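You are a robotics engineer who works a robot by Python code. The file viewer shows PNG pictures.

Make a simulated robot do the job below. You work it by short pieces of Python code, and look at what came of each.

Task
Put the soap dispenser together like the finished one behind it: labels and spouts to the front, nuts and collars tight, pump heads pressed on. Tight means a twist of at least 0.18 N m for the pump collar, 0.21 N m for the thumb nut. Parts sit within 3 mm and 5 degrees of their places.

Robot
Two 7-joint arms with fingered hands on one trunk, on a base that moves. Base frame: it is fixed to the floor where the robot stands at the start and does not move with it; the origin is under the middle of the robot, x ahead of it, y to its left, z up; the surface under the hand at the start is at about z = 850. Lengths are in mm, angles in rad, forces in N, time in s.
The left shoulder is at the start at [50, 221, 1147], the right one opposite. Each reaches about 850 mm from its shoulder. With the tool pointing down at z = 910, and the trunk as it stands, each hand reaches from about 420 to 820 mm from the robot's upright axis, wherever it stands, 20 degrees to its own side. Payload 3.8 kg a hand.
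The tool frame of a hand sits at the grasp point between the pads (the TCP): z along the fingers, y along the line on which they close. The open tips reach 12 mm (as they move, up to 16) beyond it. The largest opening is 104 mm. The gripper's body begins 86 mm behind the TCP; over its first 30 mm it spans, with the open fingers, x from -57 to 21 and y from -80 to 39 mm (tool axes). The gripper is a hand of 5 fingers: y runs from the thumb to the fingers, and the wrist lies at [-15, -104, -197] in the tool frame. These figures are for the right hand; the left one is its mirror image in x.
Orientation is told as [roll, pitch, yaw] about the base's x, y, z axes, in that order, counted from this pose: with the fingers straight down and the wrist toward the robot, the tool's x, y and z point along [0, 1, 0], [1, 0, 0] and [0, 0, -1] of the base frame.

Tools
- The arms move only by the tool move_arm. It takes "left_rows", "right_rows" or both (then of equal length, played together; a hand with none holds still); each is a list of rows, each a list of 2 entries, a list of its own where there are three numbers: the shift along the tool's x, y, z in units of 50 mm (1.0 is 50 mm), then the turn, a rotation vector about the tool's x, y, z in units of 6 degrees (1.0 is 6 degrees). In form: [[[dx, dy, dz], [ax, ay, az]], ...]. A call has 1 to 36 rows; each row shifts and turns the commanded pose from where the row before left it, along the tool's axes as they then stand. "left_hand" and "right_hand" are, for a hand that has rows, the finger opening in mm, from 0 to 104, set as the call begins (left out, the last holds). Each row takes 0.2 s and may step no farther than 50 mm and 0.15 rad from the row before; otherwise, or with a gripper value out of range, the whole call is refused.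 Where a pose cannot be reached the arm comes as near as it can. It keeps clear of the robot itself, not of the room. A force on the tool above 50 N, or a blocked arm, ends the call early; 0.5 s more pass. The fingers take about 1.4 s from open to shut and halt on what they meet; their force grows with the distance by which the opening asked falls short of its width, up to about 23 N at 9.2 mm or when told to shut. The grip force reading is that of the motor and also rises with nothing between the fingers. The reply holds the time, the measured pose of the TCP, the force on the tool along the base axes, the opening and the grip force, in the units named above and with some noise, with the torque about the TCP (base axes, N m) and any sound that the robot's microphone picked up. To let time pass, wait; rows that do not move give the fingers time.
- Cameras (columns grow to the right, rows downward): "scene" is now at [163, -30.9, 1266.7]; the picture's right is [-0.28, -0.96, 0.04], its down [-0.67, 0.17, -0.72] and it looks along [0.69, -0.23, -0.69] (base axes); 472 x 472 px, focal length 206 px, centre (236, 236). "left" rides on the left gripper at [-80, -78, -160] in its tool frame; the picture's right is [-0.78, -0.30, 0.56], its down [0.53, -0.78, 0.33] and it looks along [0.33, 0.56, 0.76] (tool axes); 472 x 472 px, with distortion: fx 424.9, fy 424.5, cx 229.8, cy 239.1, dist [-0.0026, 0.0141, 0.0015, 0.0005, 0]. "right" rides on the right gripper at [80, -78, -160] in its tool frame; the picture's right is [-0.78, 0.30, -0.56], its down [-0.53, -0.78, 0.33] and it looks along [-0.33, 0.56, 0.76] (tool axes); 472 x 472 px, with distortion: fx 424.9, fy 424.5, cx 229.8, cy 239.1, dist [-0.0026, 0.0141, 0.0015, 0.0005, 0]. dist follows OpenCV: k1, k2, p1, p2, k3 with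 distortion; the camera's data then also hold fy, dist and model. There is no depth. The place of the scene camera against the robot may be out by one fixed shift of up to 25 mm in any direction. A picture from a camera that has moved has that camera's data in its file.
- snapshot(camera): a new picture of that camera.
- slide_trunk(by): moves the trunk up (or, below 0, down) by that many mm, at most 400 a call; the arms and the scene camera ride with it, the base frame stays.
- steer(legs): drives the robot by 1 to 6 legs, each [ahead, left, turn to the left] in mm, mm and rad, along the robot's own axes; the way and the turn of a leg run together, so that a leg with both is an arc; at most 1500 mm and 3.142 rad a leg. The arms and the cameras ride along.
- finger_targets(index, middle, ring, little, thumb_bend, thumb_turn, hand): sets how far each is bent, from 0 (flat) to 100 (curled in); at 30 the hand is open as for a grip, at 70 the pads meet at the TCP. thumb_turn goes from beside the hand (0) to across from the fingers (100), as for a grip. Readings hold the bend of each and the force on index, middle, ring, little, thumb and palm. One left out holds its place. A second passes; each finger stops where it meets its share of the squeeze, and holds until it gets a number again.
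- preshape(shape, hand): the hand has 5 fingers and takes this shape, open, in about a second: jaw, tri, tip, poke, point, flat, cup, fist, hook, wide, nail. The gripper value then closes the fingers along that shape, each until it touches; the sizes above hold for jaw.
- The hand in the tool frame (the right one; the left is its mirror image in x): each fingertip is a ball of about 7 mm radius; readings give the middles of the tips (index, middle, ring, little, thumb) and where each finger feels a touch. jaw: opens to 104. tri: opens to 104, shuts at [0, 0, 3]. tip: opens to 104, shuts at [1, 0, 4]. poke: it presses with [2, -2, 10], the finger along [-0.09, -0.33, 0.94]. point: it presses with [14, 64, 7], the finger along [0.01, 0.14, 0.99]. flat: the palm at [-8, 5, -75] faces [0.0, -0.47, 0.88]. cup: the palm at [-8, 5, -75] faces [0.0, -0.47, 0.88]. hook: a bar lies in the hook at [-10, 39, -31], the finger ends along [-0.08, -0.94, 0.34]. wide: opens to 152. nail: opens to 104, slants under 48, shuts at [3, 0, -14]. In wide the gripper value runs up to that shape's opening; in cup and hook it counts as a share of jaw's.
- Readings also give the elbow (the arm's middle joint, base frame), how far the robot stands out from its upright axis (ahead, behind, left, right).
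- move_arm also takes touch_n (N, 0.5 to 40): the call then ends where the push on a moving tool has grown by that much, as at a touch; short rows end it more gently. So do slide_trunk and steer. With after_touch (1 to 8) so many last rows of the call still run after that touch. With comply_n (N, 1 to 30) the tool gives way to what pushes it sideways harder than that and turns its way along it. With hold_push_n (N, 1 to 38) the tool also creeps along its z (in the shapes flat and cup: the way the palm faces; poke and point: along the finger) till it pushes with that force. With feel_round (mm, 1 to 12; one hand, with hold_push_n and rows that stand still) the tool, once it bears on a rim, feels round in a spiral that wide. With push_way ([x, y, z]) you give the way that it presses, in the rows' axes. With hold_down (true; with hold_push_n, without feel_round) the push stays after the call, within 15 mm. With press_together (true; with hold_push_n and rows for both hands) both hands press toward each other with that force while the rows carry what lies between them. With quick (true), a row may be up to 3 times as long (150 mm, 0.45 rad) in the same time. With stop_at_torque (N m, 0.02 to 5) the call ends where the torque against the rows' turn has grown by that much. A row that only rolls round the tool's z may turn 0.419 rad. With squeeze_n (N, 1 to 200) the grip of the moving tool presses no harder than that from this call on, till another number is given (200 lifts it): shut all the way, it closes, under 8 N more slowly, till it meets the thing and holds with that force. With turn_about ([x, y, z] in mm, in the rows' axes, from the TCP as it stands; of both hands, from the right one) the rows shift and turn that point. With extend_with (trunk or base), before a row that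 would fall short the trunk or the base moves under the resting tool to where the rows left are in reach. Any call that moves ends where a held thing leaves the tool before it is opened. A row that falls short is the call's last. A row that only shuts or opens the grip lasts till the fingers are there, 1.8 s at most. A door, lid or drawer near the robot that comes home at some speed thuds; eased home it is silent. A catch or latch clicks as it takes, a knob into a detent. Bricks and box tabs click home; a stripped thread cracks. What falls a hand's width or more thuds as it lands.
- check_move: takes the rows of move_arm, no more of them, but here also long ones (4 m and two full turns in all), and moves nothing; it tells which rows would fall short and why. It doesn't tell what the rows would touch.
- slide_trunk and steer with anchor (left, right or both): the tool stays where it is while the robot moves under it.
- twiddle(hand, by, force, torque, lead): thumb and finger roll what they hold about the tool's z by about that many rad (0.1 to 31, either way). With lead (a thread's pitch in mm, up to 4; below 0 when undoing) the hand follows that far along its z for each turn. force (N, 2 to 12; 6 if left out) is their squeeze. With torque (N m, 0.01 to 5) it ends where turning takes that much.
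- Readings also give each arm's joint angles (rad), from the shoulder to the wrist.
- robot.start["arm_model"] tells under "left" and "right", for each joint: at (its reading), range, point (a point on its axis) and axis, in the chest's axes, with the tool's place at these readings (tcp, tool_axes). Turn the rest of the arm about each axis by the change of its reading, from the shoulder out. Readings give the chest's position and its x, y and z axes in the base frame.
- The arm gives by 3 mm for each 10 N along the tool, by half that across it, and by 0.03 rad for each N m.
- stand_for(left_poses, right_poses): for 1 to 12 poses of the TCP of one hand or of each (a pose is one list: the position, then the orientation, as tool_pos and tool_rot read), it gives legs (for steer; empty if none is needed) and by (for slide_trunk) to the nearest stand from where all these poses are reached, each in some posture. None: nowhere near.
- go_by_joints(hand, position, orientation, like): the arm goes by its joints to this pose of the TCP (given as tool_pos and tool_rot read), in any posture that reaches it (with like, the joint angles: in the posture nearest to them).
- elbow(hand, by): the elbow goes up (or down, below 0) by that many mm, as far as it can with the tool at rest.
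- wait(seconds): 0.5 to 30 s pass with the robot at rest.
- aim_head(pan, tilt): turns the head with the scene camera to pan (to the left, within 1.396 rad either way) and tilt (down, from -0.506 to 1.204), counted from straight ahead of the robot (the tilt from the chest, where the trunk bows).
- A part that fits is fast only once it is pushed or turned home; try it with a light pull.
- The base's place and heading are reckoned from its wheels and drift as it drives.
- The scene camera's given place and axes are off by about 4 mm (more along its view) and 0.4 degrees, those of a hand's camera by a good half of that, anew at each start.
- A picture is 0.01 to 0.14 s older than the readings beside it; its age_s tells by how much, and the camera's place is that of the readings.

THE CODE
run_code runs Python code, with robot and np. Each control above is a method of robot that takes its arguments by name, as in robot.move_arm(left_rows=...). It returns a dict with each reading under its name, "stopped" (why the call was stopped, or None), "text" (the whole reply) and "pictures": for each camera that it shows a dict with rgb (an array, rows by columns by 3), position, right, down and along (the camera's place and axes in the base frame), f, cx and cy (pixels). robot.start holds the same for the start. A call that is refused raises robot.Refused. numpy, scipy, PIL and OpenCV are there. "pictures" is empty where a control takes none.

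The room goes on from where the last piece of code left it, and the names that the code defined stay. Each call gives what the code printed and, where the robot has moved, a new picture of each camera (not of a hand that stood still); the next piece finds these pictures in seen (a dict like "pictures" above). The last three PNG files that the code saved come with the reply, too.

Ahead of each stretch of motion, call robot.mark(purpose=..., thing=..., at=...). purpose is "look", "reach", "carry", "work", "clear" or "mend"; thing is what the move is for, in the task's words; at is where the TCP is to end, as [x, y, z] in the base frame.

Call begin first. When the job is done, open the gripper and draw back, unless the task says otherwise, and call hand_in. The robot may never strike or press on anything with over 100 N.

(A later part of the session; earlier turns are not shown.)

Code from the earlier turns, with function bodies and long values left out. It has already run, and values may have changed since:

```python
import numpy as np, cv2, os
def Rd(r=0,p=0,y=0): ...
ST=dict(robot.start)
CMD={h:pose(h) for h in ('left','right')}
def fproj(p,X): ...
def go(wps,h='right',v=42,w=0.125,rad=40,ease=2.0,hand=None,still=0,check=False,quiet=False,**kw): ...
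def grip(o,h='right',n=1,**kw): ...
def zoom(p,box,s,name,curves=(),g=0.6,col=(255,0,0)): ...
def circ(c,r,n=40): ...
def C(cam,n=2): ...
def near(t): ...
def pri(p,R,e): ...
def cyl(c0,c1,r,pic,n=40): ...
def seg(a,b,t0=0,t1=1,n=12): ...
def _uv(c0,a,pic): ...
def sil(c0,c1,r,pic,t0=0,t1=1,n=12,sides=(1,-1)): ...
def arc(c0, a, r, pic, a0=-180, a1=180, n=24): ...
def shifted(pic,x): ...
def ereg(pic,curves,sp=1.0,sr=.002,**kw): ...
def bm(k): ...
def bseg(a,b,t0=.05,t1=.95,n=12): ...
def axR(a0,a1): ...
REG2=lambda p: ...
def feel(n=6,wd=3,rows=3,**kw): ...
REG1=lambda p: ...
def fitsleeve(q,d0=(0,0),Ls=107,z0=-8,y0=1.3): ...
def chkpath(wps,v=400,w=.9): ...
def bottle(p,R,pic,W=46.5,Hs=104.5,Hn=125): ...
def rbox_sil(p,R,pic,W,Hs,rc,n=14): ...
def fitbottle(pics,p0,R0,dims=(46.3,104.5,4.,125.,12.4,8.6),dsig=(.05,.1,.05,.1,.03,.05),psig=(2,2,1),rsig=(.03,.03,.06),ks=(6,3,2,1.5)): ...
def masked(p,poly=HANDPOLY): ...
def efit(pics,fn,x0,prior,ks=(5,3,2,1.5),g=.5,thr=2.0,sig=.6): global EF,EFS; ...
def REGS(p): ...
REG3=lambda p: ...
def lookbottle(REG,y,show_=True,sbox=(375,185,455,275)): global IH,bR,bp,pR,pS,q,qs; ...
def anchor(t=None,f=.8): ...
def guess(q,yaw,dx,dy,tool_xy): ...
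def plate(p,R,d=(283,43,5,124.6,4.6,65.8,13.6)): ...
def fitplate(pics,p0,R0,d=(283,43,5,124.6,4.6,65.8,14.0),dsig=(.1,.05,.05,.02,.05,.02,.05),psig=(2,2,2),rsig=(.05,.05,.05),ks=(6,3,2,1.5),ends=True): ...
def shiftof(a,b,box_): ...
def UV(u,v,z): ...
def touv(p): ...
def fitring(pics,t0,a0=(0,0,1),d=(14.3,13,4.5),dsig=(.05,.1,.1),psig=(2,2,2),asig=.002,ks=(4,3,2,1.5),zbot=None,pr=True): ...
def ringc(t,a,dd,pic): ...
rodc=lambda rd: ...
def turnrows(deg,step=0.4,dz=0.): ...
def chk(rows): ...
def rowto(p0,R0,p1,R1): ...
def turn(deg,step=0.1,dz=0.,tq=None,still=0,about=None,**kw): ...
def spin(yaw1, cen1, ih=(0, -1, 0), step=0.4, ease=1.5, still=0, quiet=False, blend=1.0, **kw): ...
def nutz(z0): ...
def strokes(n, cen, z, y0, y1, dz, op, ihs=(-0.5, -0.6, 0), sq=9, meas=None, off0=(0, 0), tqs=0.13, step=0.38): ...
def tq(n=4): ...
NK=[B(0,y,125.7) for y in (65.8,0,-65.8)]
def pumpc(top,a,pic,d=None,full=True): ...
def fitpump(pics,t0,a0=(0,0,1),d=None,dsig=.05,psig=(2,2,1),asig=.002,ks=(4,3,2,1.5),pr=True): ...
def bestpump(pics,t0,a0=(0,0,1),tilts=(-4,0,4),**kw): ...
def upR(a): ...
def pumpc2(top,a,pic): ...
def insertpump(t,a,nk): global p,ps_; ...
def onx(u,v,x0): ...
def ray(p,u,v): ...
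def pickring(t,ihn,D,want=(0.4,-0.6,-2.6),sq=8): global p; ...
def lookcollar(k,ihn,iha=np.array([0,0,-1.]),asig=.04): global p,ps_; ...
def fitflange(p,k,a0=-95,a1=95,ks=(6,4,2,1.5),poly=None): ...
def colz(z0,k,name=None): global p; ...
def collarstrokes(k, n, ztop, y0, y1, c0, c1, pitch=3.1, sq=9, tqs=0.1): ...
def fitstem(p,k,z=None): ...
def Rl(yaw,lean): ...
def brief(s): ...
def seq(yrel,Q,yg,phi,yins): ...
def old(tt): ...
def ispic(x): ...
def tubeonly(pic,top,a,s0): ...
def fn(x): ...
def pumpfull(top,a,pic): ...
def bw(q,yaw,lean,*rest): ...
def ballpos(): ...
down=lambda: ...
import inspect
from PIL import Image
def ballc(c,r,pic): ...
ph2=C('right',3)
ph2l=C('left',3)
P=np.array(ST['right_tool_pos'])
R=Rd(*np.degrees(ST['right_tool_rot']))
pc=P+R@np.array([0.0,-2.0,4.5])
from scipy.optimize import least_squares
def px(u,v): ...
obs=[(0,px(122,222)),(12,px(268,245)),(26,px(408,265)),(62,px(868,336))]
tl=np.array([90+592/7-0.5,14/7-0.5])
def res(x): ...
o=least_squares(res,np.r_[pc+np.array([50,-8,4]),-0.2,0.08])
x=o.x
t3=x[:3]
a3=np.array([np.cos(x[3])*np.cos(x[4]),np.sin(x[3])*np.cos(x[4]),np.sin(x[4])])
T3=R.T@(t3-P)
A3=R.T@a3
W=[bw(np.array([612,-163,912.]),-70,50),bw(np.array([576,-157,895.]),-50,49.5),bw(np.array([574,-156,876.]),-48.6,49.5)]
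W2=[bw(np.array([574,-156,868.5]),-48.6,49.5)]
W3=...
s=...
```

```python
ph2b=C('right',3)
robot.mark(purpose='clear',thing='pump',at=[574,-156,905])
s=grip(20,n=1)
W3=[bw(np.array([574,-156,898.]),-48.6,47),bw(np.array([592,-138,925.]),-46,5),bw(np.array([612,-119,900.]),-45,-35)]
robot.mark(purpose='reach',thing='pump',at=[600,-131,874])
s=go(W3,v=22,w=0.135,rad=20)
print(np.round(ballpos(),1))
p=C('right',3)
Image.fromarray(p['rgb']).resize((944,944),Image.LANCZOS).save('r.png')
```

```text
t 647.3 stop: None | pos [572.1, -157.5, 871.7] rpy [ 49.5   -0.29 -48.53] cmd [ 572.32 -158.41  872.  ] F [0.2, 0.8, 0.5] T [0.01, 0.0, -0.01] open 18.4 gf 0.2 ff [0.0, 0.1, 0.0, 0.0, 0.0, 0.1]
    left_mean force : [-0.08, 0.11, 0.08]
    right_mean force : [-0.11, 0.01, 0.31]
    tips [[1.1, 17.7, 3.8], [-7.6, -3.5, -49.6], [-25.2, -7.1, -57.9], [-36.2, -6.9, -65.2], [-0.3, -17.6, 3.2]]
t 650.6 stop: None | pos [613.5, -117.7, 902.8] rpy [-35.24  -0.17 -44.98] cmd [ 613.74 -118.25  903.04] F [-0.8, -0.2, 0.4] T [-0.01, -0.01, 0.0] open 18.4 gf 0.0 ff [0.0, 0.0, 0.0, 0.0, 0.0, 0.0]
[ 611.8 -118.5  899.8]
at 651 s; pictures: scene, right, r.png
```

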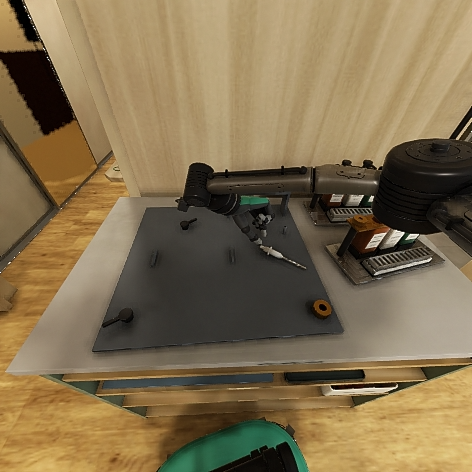

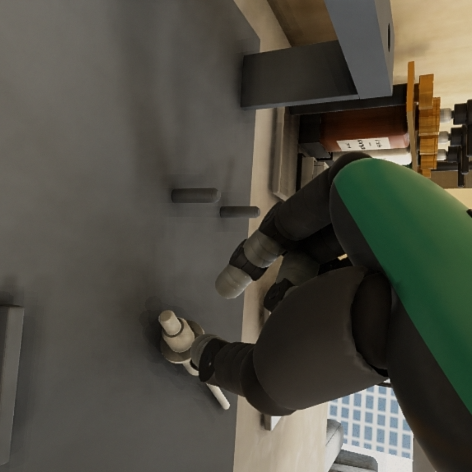

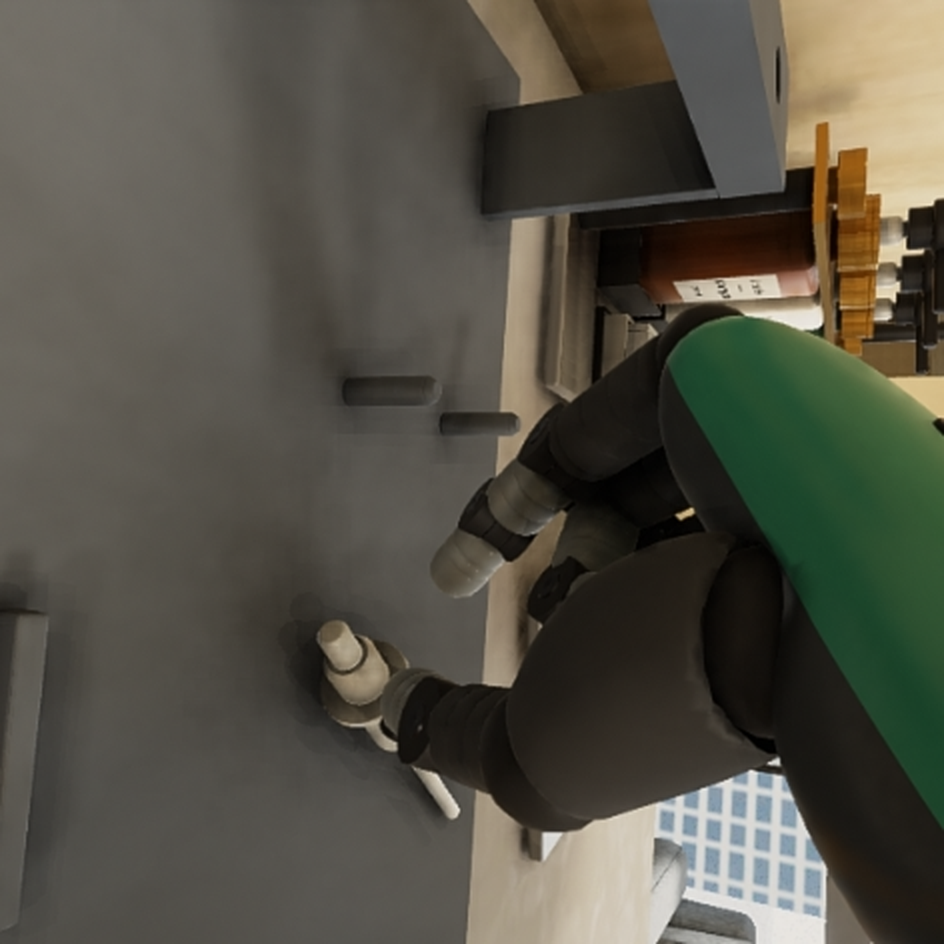

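```python
ps=C('scene',3); pl=C('left',3)
tg=np.array([609.3,-120.3,873.2]); ag=np.array([0.703,0.703,0.1]); ag/=np.linalg.norm(ag)
zoom(p,(145,295,245,420),8,'r.png',g=0.7,curves=pumpfull(tg,ag,p))
zoom(ps,(250,230,320,280),12,'s.png',g=0.7,curves=pumpfull(tg,ag,ps))
uv=np.array(fproj(pl,np.array([tg,tg-126*ag]))); print(uv)
c=uv.mean(0).astype(int)
zoom(pl,(c[0]-50,max(0,c[1]-50),c[0]+50,max(0,c[1]-50)+100),9,'l.png',g=0.7,curves=pumpfull(tg,ag,pl))
```

```text
[[190.07  30.44]
 [229.3  -28.14]]
at 651 s; pictures: r.png, s.png, l.png
```

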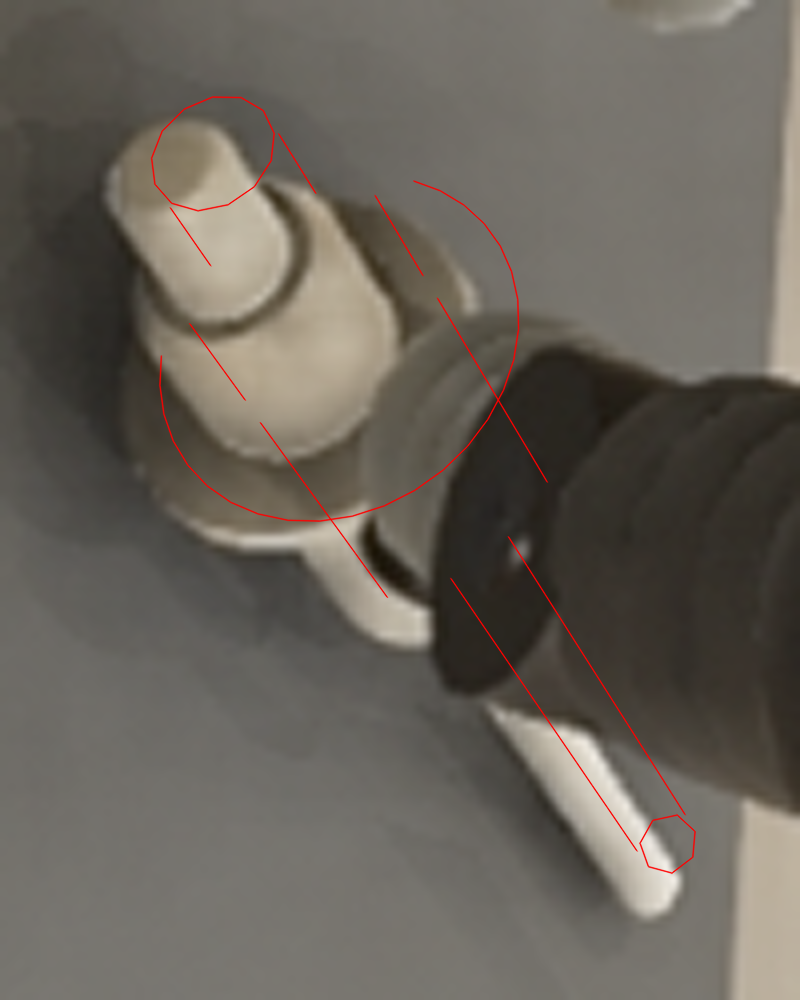

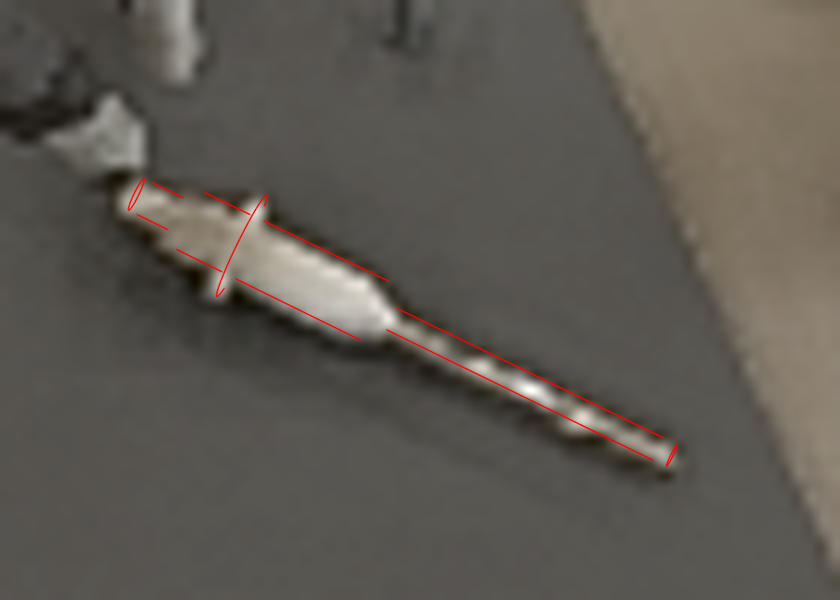

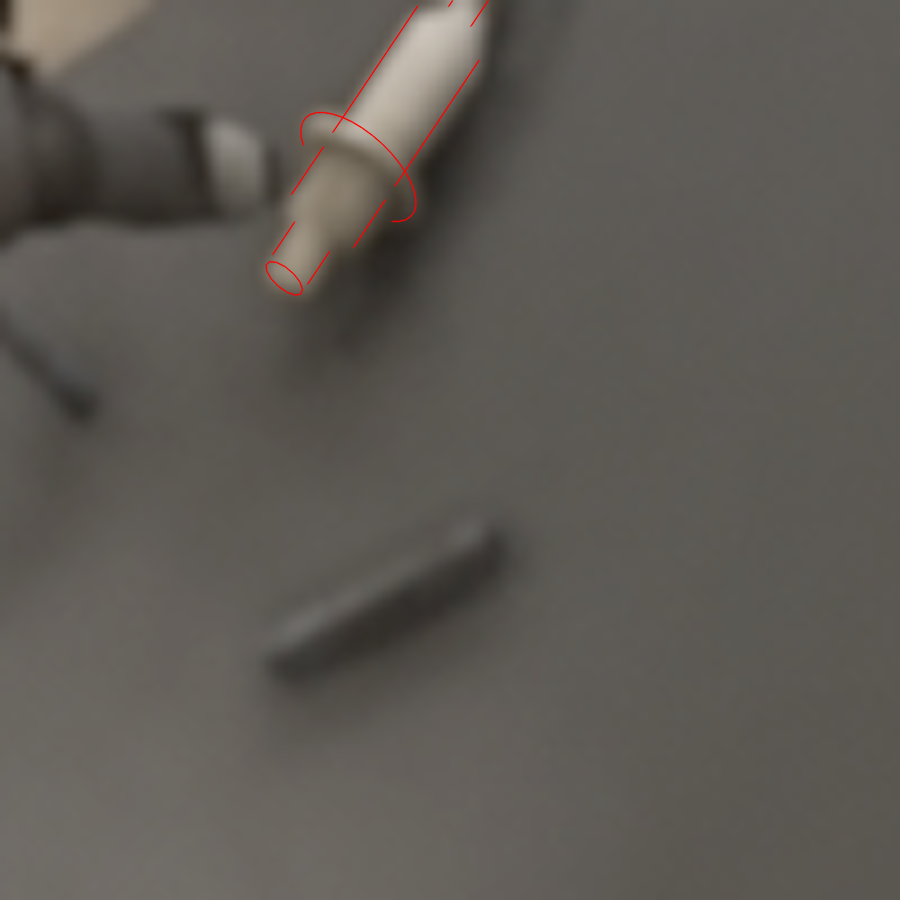

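```python
def fitlying(obs,x0,inc=5.7):
    def res(x):
        t=x[:3]; i=np.radians(inc); a=np.array([np.cos(x[3])*np.cos(i),np.sin(x[3])*np.cos(i),np.sin(i)])
        r=[]
        for pic,s_,uv,sg in obs: r+=list((np.array(fproj(pic,(t-s_*a)[None]))[0]-uv)/sg)
        return np.array(r)
    o=least_squares(res,x0); x=o.x;i=np.radians(inc)
    return x[:3],np.array([np.cos(x[3])*np.cos(i),np.sin(x[3])*np.cos(i),np.sin(i)]),o.fun
f1=lambda u,v:np.array([145+u/8-.5,295+v/8-.5])
obs=[(p,0,f1(166,172),.5),(p,26,f1(300,372),1),(p,126,f1(654,888),.7),
     (pl,0,np.array([c[0]-50+287/9-.5,max(0,c[1]-50)+280/9-.5]),2),(ps,0,np.array([250+130/12-.5,230+200/12-.5]),1),(ps,126,np.array([250+675/12-.5,230+458/12-.5]),1)]
tg,ag,fu=fitlying(obs,np.r_[tg,0.785]); print(tg,ag,np.degrees(np.arctan2(ag[1],ag[0])),fu)
zoom(p,(145,295,245,420),8,'r.png',g=0.7,curves=pumpfull(tg,ag,p))
hd=np.degrees(np.arctan2(ag[1],ag[0])); yw=hd-90
g=tg-17*ag
print(g,yw)
Wg=[bw(g+np.array([4,4,10]),yw,-35),bw(g,yw,-35)]
Wc=[bw(g+np.array([0,0,45]),yw,-35),bw(np.array([575,-190,1010.]),-60,0),bw(np.array([545,-290,1110.]),-80,42),bw(NK[0]+np.array([0,0,125]),-85,49),bw(NK[0]+np.array([0,0,9]),-85,49)]
print(chkpath(Wg+Wc))
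```

```text
[ 609.24 -115.6   873.27] [0.71 0.7  0.1 ] 44.3921708857138 [ 1.19  0.6   0.08 -0.29 -2.03 -0.74  0.01  0.76 -1.09 -0.14 -2.02  0.52]
[ 597.15 -127.44  871.58] -45.6078291142862
every row is in reach
at 651 s; pictures: scene, r.png
```

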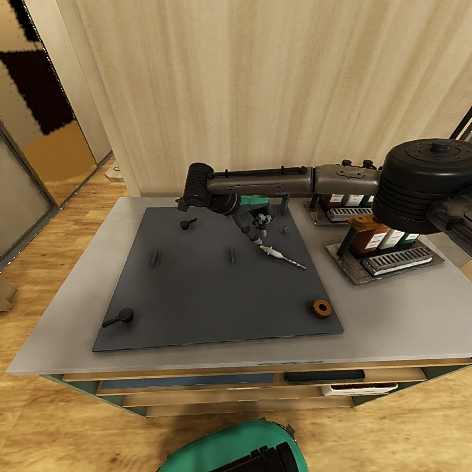

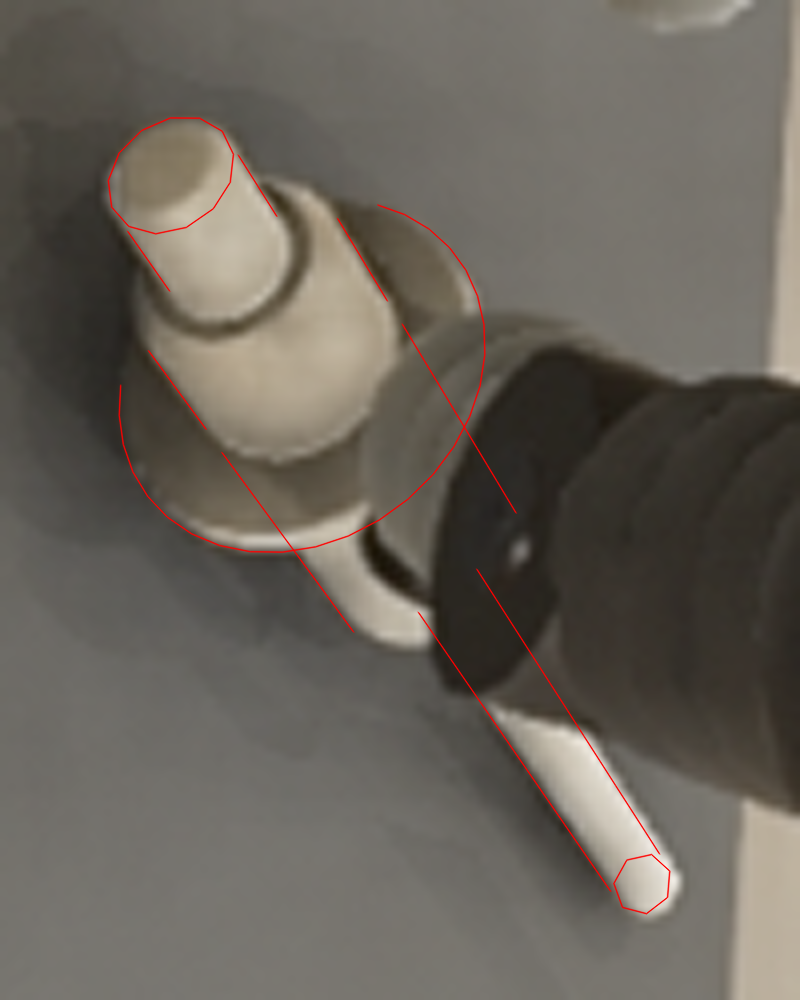

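```python
robot.mark(purpose='reach',thing='pump',at=[float(v) for v in Wg[1][0]])
g2=g+np.array([0.5,-0.5,0.3])
Wg=[bw(g2+np.array([4,4,12]),yw,-35),bw(g2,yw,-35)]
s=go(Wg,v=8,rad=8,hand=28)
print(np.round(ballpos(),1),g)
p=C('right',3); pl=C('left',3)
P=np.array(ST['right_tool_pos']); R=Rd(*np.degrees(ST['right_tool_rot']))
tb=lambda pic:[ballc(P+R@np.array(t),7,pic) for t in (ST['right_fingertips'][0],ST['right_fingertips'][4])]
zoom(p,(165,240,295,400),6,'r.png',g=0.7,curves=list(pumpfull(tg,ag,p))+tb(p))
zoom(pl,(160,0,240,70),10,'l.png',g=0.7,curves=list(pumpfull(tg,ag,pl))+tb(pl))
```

```text
t 652.4 stop: None | pos [598.6, -125.0, 877.9] rpy [-35.07  -0.23 -45.49] cmd [ 599.4  -127.21  874.92] F [-0.5, 0.0, -0.3] T [-0.04, -0.02, 0.05] open 25.0 gf 0.0 ff [0.0, 0.0, 0.0, 0.0, 0.0, 0.0]
[ 596.9 -125.7  874.9] [ 597.15 -127.44  871.58]
at 652 s; pictures: scene, right, r.png, l.png
```

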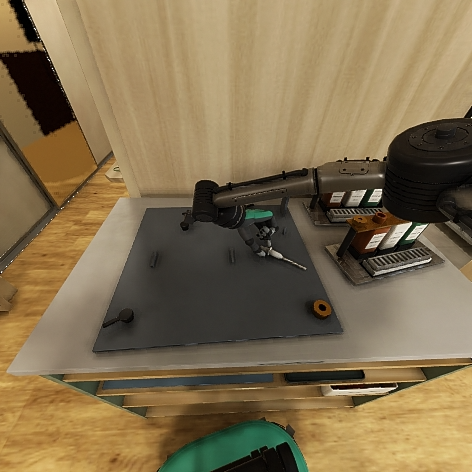

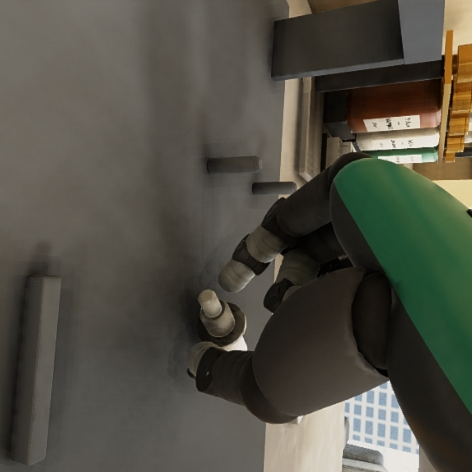

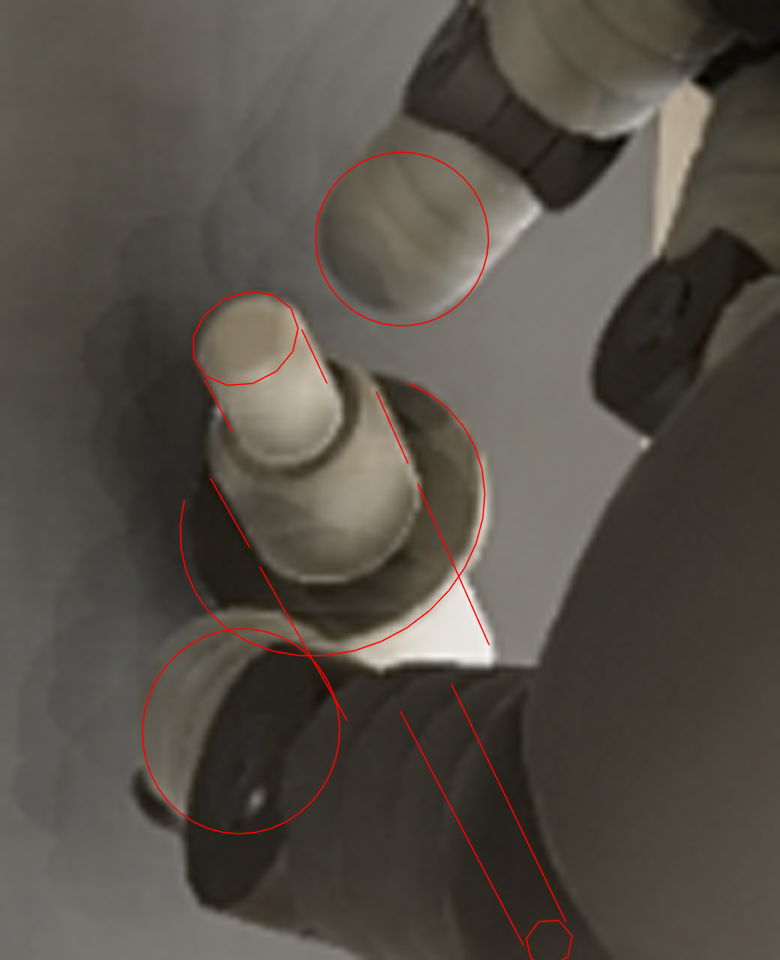

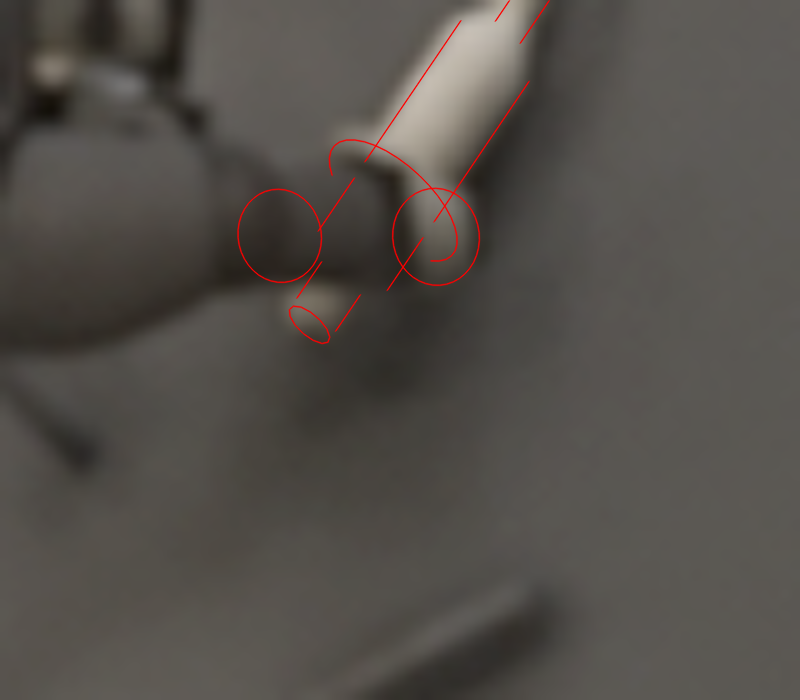

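```python
p0,R0=CMD['right']
s=go([(p0+(g-ballpos()),R0)],v=3)
print(np.round(ballpos(),1),g)
d=g-ballpos()
s=grip(0,n=1,squeeze_n=9)
print(np.round(ballpos(),1),g)
p=C('right',3)
P=np.array(ST['right_tool_pos']); R=Rd(*np.degrees(ST['right_tool_rot']))
zoom(p,(165,240,295,400),6,'r.png',g=0.7,curves=list(pumpfull(tg,ag,p))+tb(p))
```

```text
t 653.3 stop: None | pos [598.5, -126.3, 873.0] rpy [-34.95  -0.11 -45.61] cmd [ 599.7  -128.9   871.63] F [0.3, 0.9, -0.1] T [0.02, -0.02, 0.01] open 25.0 gf 0.1 ff [0.0, 0.1, 0.0, 0.0, 0.1, 0.0]
[ 596.8 -127.   870. ] [ 597.15 -127.44  871.58]
t 654.8 stop: None | pos [598.5, -126.3, 873.0] rpy [-34.95  -0.11 -45.61] cmd [ 599.7  -128.9   871.63] F [-0.4, 1.7, -0.3] T [-0.02, 0.02, -0.01] open 9.3 gf 9.2 ff [8.3, 0.0, 0.1, 0.0, 8.3, 0.0]
    left_mean force : [-0.06, 0.17, 0.18]
    right_mean force : [0.16, -0.16, 0.12]
    right_touch : [[0.0, 7.2, 3.8], None, None, None, [0.1, -7.3, 3.4]]
    tips [[0.6, 11.8, 4.0], [-7.7, -2.6, -53.2], [-25.1, -6.9, -61.3], [-35.5, -8.3, -66.7], [0.2, -12.1, 3.2]]
[ 596.8 -127.   870. ] [ 597.15 -127.44  871.58]
at 655 s; pictures: scene, right, r.png
```

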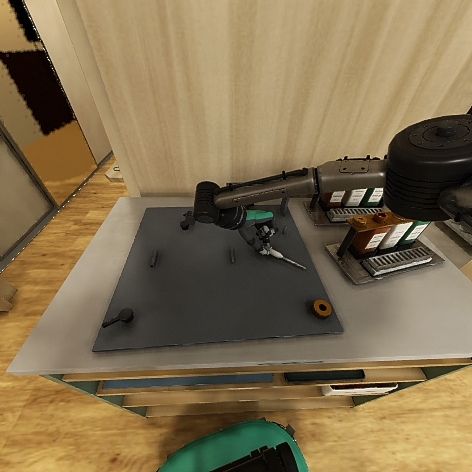

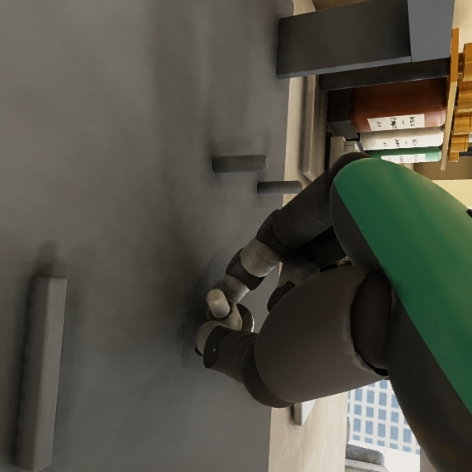

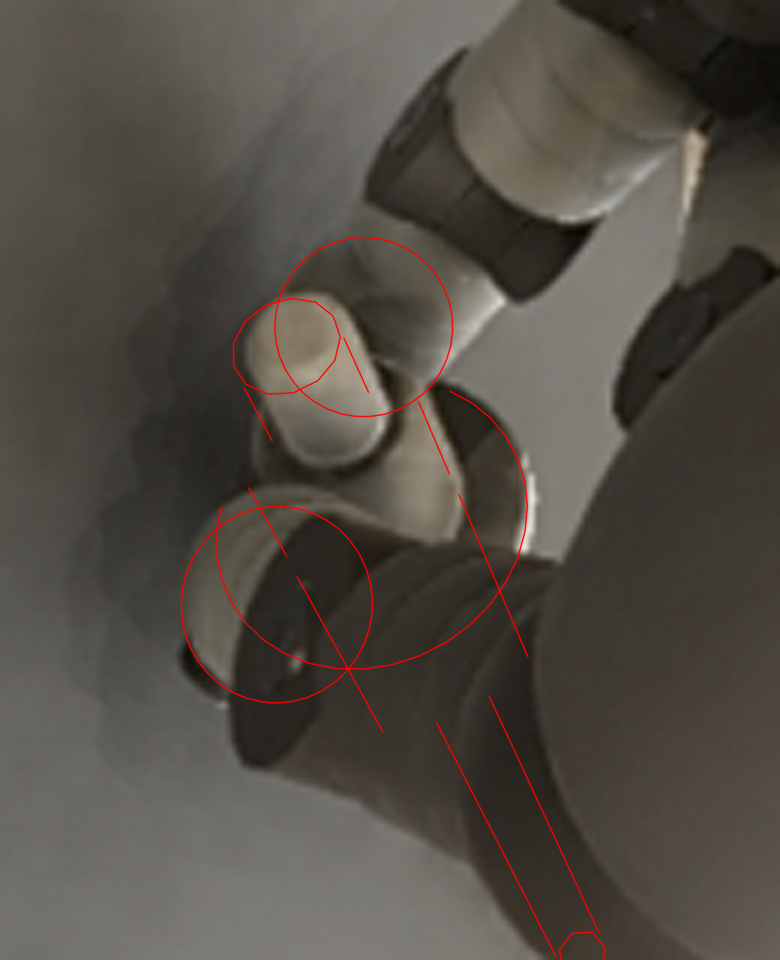

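```python
A3=R.T@ag; T3=R.T@(tg+np.array([0.3,-0.3,0.3])-P); print(A3,T3, np.degrees(np.arctan2(A3[0],-A3[2])))
b0=ballpos()
Wc=[bw(b0+np.array([0,-3,40]),yw,-30),bw(np.array([575,-190,1012.]),-60,2),bw(np.array([545,-295,1112.]),-80,43),bw(NK[0]+np.array([0,0,124]),-85,49.3)]
print(chkpath(Wc))
robot.mark(purpose='carry',thing='pump',at=[float(v) for v in Wc[-1][0]])
s=go(Wc,v=26,w=0.11,rad=40)
print(np.round(ballpos(),1))
p=C('right',3); ps=C('scene',4); pl=C('left',2)
P=np.array(ST['right_tool_pos']); R=Rd(*np.degrees(ST['right_tool_rot']))
t_,a_=P+R@T3,R@A3; print(t_,a_,t_-126*a_)
uv=np.array(fproj(ps,np.array([t_,t_-126*a_]))); print(uv); c=uv.mean(0).astype(int)
zoom(ps,(c[0]-45,c[1]-45,c[0]+45,c[1]+45),10,'s.png',g=0.7,curves=list(pumpfull(t_,a_,ps))+[circ(NK[0],8)])
zoom(p,(150,240,330,472),4,'r.png',g=0.7,curves=list(pumpfull(t_,a_,p))+[circ(NK[0],8)])
print(fproj(pl,np.array([t_,t_-126*a_])))
```

```text
[ 0.76  0.   -0.65] [12.1   0.3  -9.15] 49.349586591393596
every row is in reach
t 659.3 stop: None | pos [533.2, -381.4, 1114.2] rpy [ 49.16   0.34 -84.97] cmd [ 534.75 -381.78 1112.75] F [0.4, -0.5, 0.5] T [0.02, 0.0, -0.01] open 8.9 gf 9.0 ff [8.3, 0.1, 0.0, 0.0, 8.3, 0.0]
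    right_touch : [[-0.2, 7.2, 4.1], None, None, None, [0.1, -6.2, 2.9]]
[ 536.  -380.4 1112.1]
[ 534.22 -381.7  1129.34] [ 0.   -0.01  1.  ] [ 533.74 -380.96 1003.34]
[[421.45 154.58]
 [385.43 209.4 ]]
[[  94.43 -249.35]
 [ 157.53 -151.72]]
at 659 s; pictures: scene, right, s.png, r.png
```

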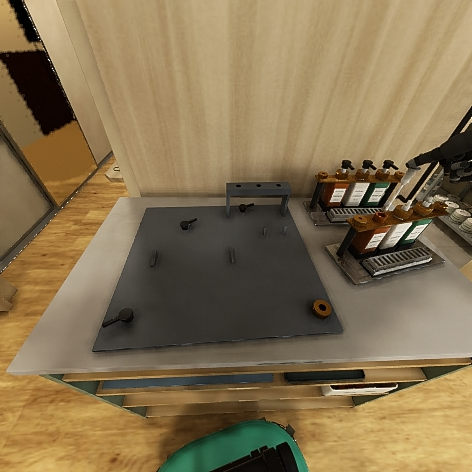

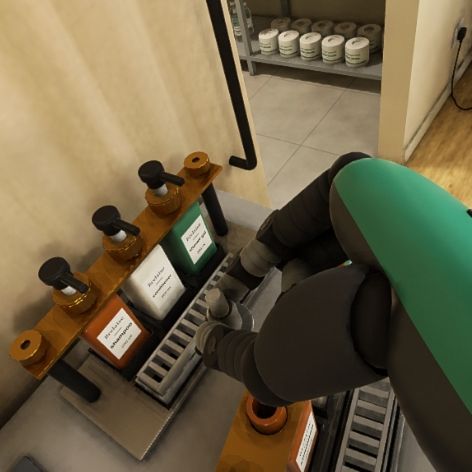

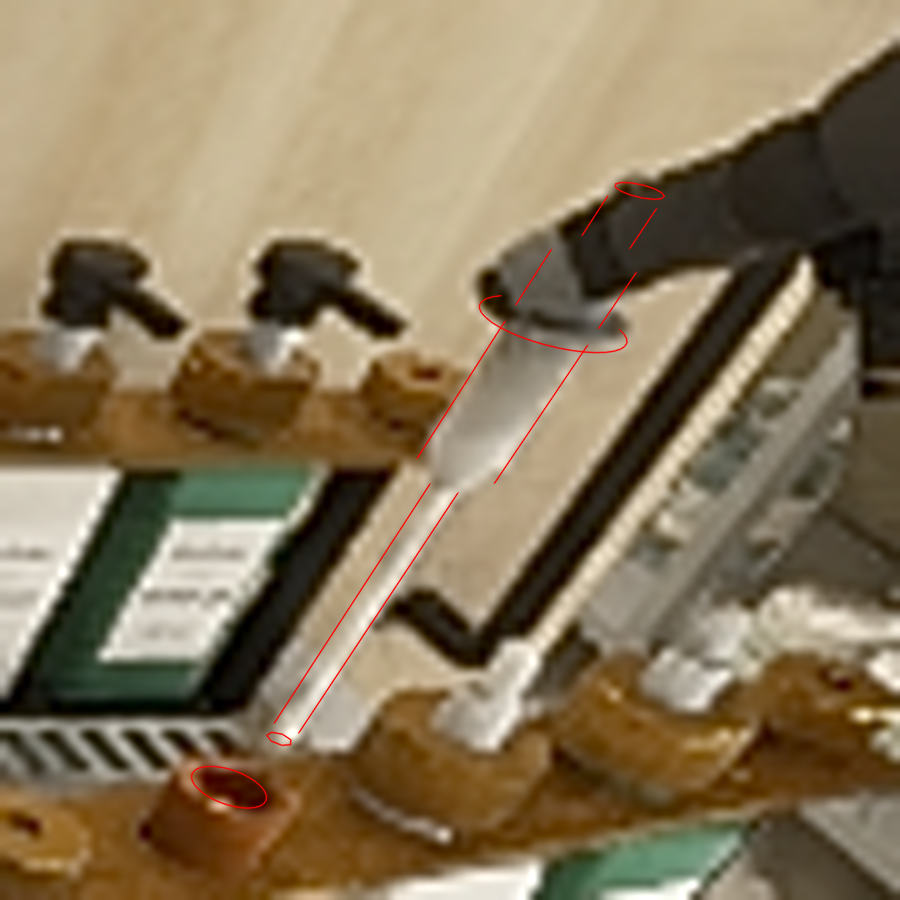

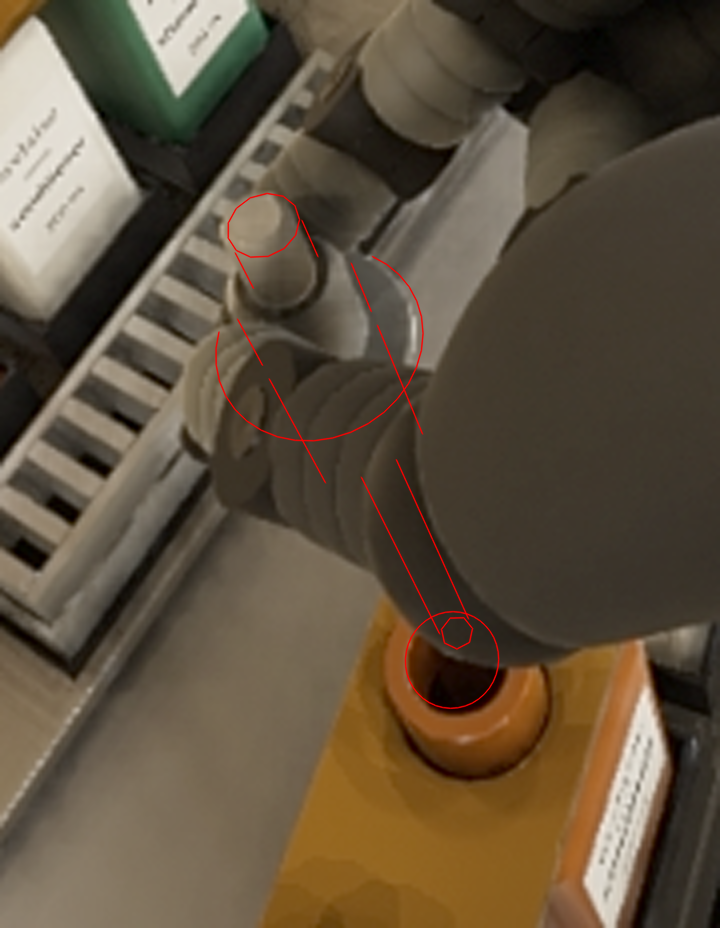

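```python
p0,R0=CMD['right']
robot.mark(purpose='carry',thing='pump',at=[535,-382,998])
s=go([(p0+np.array([2.8,0.3,-7]),R0),(p0+np.array([2.8,0.3,-45]),R0)],v=5,rad=5,touch_n=2)
print(np.round(ballpos(),1))
p=C('right',3); ps=C('scene',4)
P=np.array(ST['right_tool_pos']); R=Rd(*np.degrees(ST['right_tool_rot']))
t_,a_=P+R@T3,R@A3; print(t_,a_,t_-126*a_)
zoom(ps,(c[0]-45,c[1]-35,c[0]+45,c[1]+55),10,'s.png',g=0.7,curves=list(pumpfull(t_,a_,ps))+[circ(NK[0],8)])
zoom(p,(150,240,330,472),4,'r.png',g=0.7,curves=list(pumpfull(t_,a_,p))+[circ(NK[0],8)])
```

```text
t 662.0 stop: None | pos [538.9, -379.5, 1068.4] rpy [ 49.16   0.34 -84.97] cmd [ 537.55 -381.48 1067.75] F [-0.3, 0.0, -0.7] T [0.0, -0.02, 0.0] open 9.9 gf 9.5 ff [8.9, 0.0, 0.1, 0.0, 8.9, 0.1]
    right_touch : [[0.0, 7.0, 2.6], None, None, None, [-0.6, -6.9, 3.2]]
[ 541.7 -378.5 1066.3]
[ 539.92 -379.8  1083.54] [ 0.   -0.01  1.  ] [ 539.44 -379.06  957.54]
at 662 s; pictures: scene, right, s.png, r.png
```

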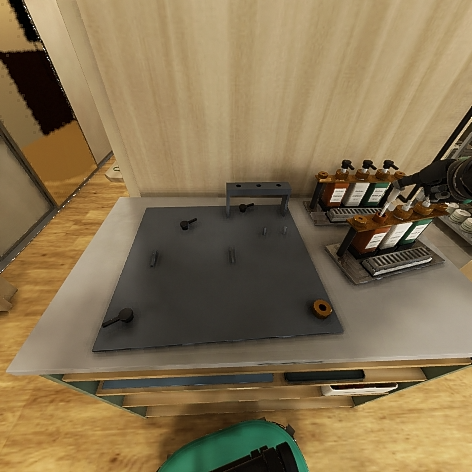

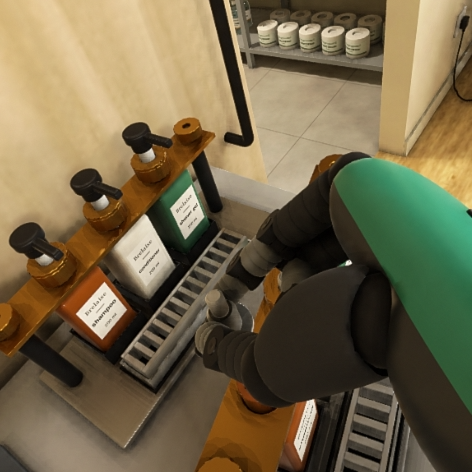

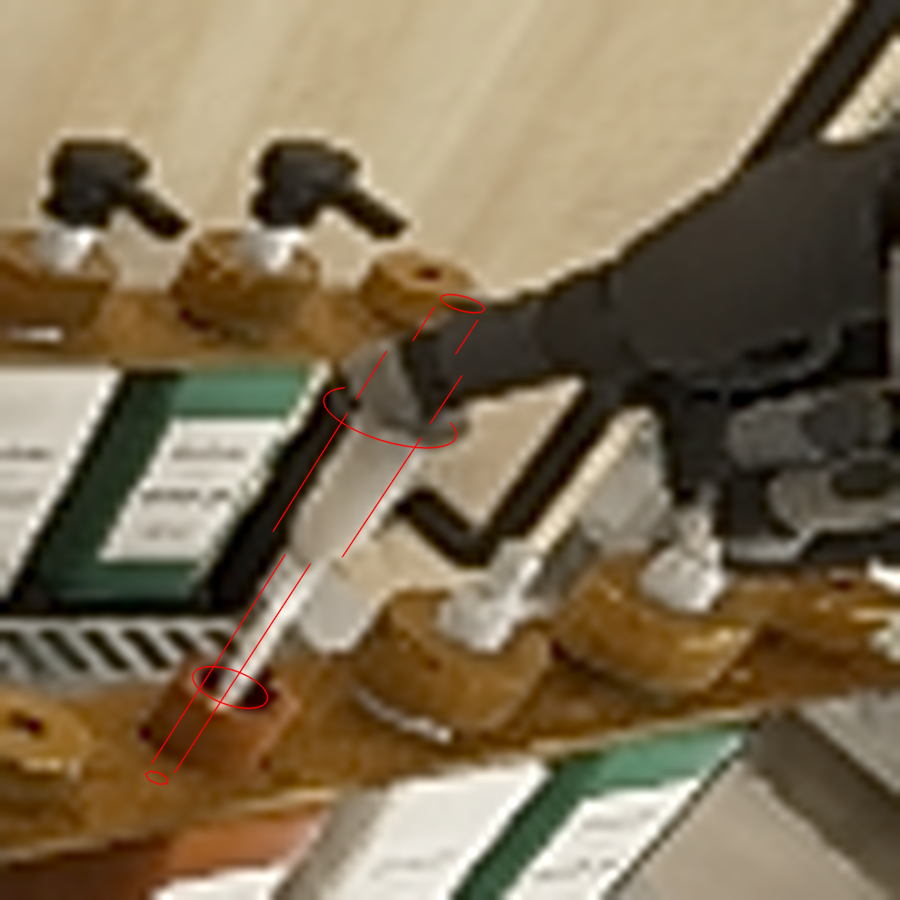

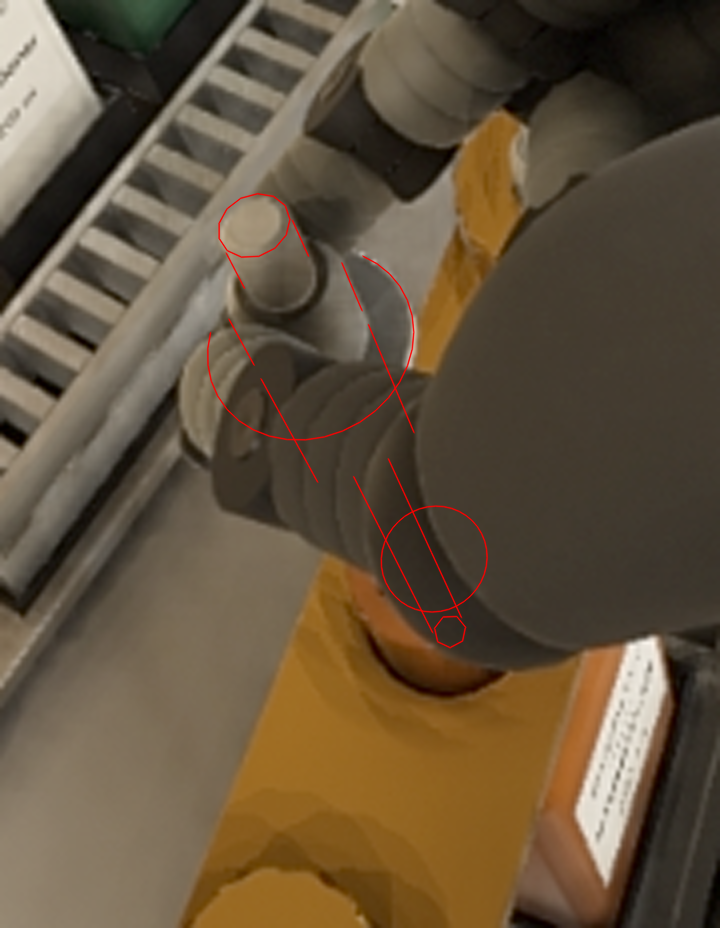

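```python
print(NK)
# index joints from the hand picture, assuming they lie in the plane x_tool ~ 2..8
def tool_pt(pic,u,v,xt):
    o=pic['position']; d=ray(pic,u,v); d=np.array(d[1] if isinstance(d,tuple) else d)
    ot=R.T@(o-P); dt=R.T@d; return ot+dt*(xt-ot[0])/dt[0]
for nm,(u,v,xt) in dict(tip=(227,287,0.6),dip=(243,266,2),pip=(270,232,4),mcp=(352,168,8)).items(): print(nm,tool_pt(p,u,v,xt))
for yw_ in (-85,-92,-98,-105):
    pp,RR=bw(NK[0]+np.array([0,0,9.5]),yw_,49.3)
    out=[]
    for q in ([0.6,11.8,4],[2,25,-5],[4,40,-22],[6,44,-45],[-10,35,-32],[-10,10,-35],[-27,30,-38]):
        w_=pp+RR@np.array(q); out.append((np.round(np.hypot(*(w_-NK[1])[:2]),1),np.round(w_[2],0)))
    print(yw_,[(float(a),float(b)) for a,b in out],chkpath([(pp,RR)]))
```

```text
[array([ 537.52, -380.84,  986.69]), array([ 537.13, -446.64,  986.76]), array([ 536.74, -512.43,  986.83])]
tip [ 0.6  15.52  4.27]
dip [ 2.   23.02 -7.17]
pip [  4.    34.2  -25.27]
mcp [  8.    39.26 -75.15]
-85 [(53.4, 996.0), (39.8, 1003.0), (27.1, 1016.0), (34.0, 1032.0), (40.6, 1012.0), (62.4, 1013.0), (55.4, 1003.0)] every row is in reach
-92 [(53.3, 996.0), (40.7, 1003.0), (31.4, 1016.0), (40.8, 1032.0), (46.6, 1012.0), (66.8, 1013.0), (62.0, 1003.0)] every row is in reach
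-98 [(53.3, 996.0), (42.0, 1003.0), (35.5, 1016.0), (46.6, 1032.0), (51.7, 1012.0), (70.5, 1013.0), (67.5, 1003.0)] every row is in reach
-105 [(53.6, 996.0), (43.9, 1003.0), (40.7, 1016.0), (53.2, 1032.0), (57.5, 1012.0), (74.6, 1013.0), (73.7, 1003.0)] every row is in reach
at 662 s; pictures: scene
```

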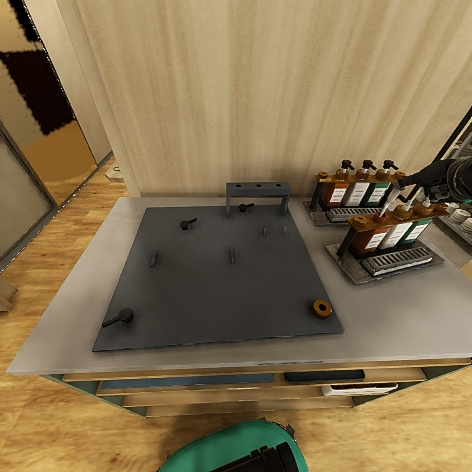

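```python
p0,R0=CMD['right']
s=go([(p0+np.array([-1.5,-1.1,-12]),R0),(p0+np.array([-1.5,-1.1,-64]),R0)],v=5,rad=5,touch_n=3)
print(np.round(ballpos(),1))
if not s['stopped']:
    s=go([(p0+np.array([-1.5,-1.1,-73]),R0)],v=1.5,touch_n=2.5)
p=C('right',3); ps=C('scene',4)
P=np.array(ST['right_tool_pos']); R=Rd(*np.degrees(ST['right_tool_rot']))
t_,a_=P+R@T3,R@A3; print(t_,a_,t_-126*a_)
zoom(ps,(c[0]-45,c[1]-25,c[0]+45,c[1]+65),10,'s.png',g=0.7,curves=list(pumpfull(t_,a_,ps))+[circ(NK[0],8)])
zoom(p,(150,240,330,472),4,'r.png',g=0.7,curves=list(pumpfull(t_,a_,p))+[circ(NK[0],8)])
```

```text
t 665.2 stop: None | pos [536.1, -381.4, 1005.7] rpy [ 49.16   0.34 -84.97] cmd [ 536.05 -382.58 1003.75] F [0.9, 0.9, -0.1] T [0.01, 0.0, 0.0] open 10.0 gf 8.6 ff [8.9, 0.0, 0.0, 0.0, 8.9, 0.0]
    right_touch : [[0.2, 7.0, 2.8], None, None, None, [0.0, -6.6, 2.7]]
[ 538.9 -380.4 1003.6]
t 667.7 stop: stopped in row 9 (right hand): the force on the tool changed by as much as was asked; the commanded pose now lies on the row's line, as far along as the tool got | pos [535.0, -382.1, 998.5] rpy [ 49.16   0.34 -84.97] cmd [ 536.05 -382.58  998.5 ] F [0.2, -0.5, 1.8] T [0.01, -0.05, 0.01] open 10.1 gf 9.0 ff [9.3, 0.0, 0.1, 0.0, 9.1, 0.1]
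    right_touch : [[-0.9, 7.1, 4.4], None, None, None, [-0.5, -6.5, 2.6]]
[ 536.02 -382.4  1013.64] [ 0.   -0.01  1.  ] [ 535.54 -381.66  887.64]
at 668 s; pictures: scene, right, s.png, r.png
```

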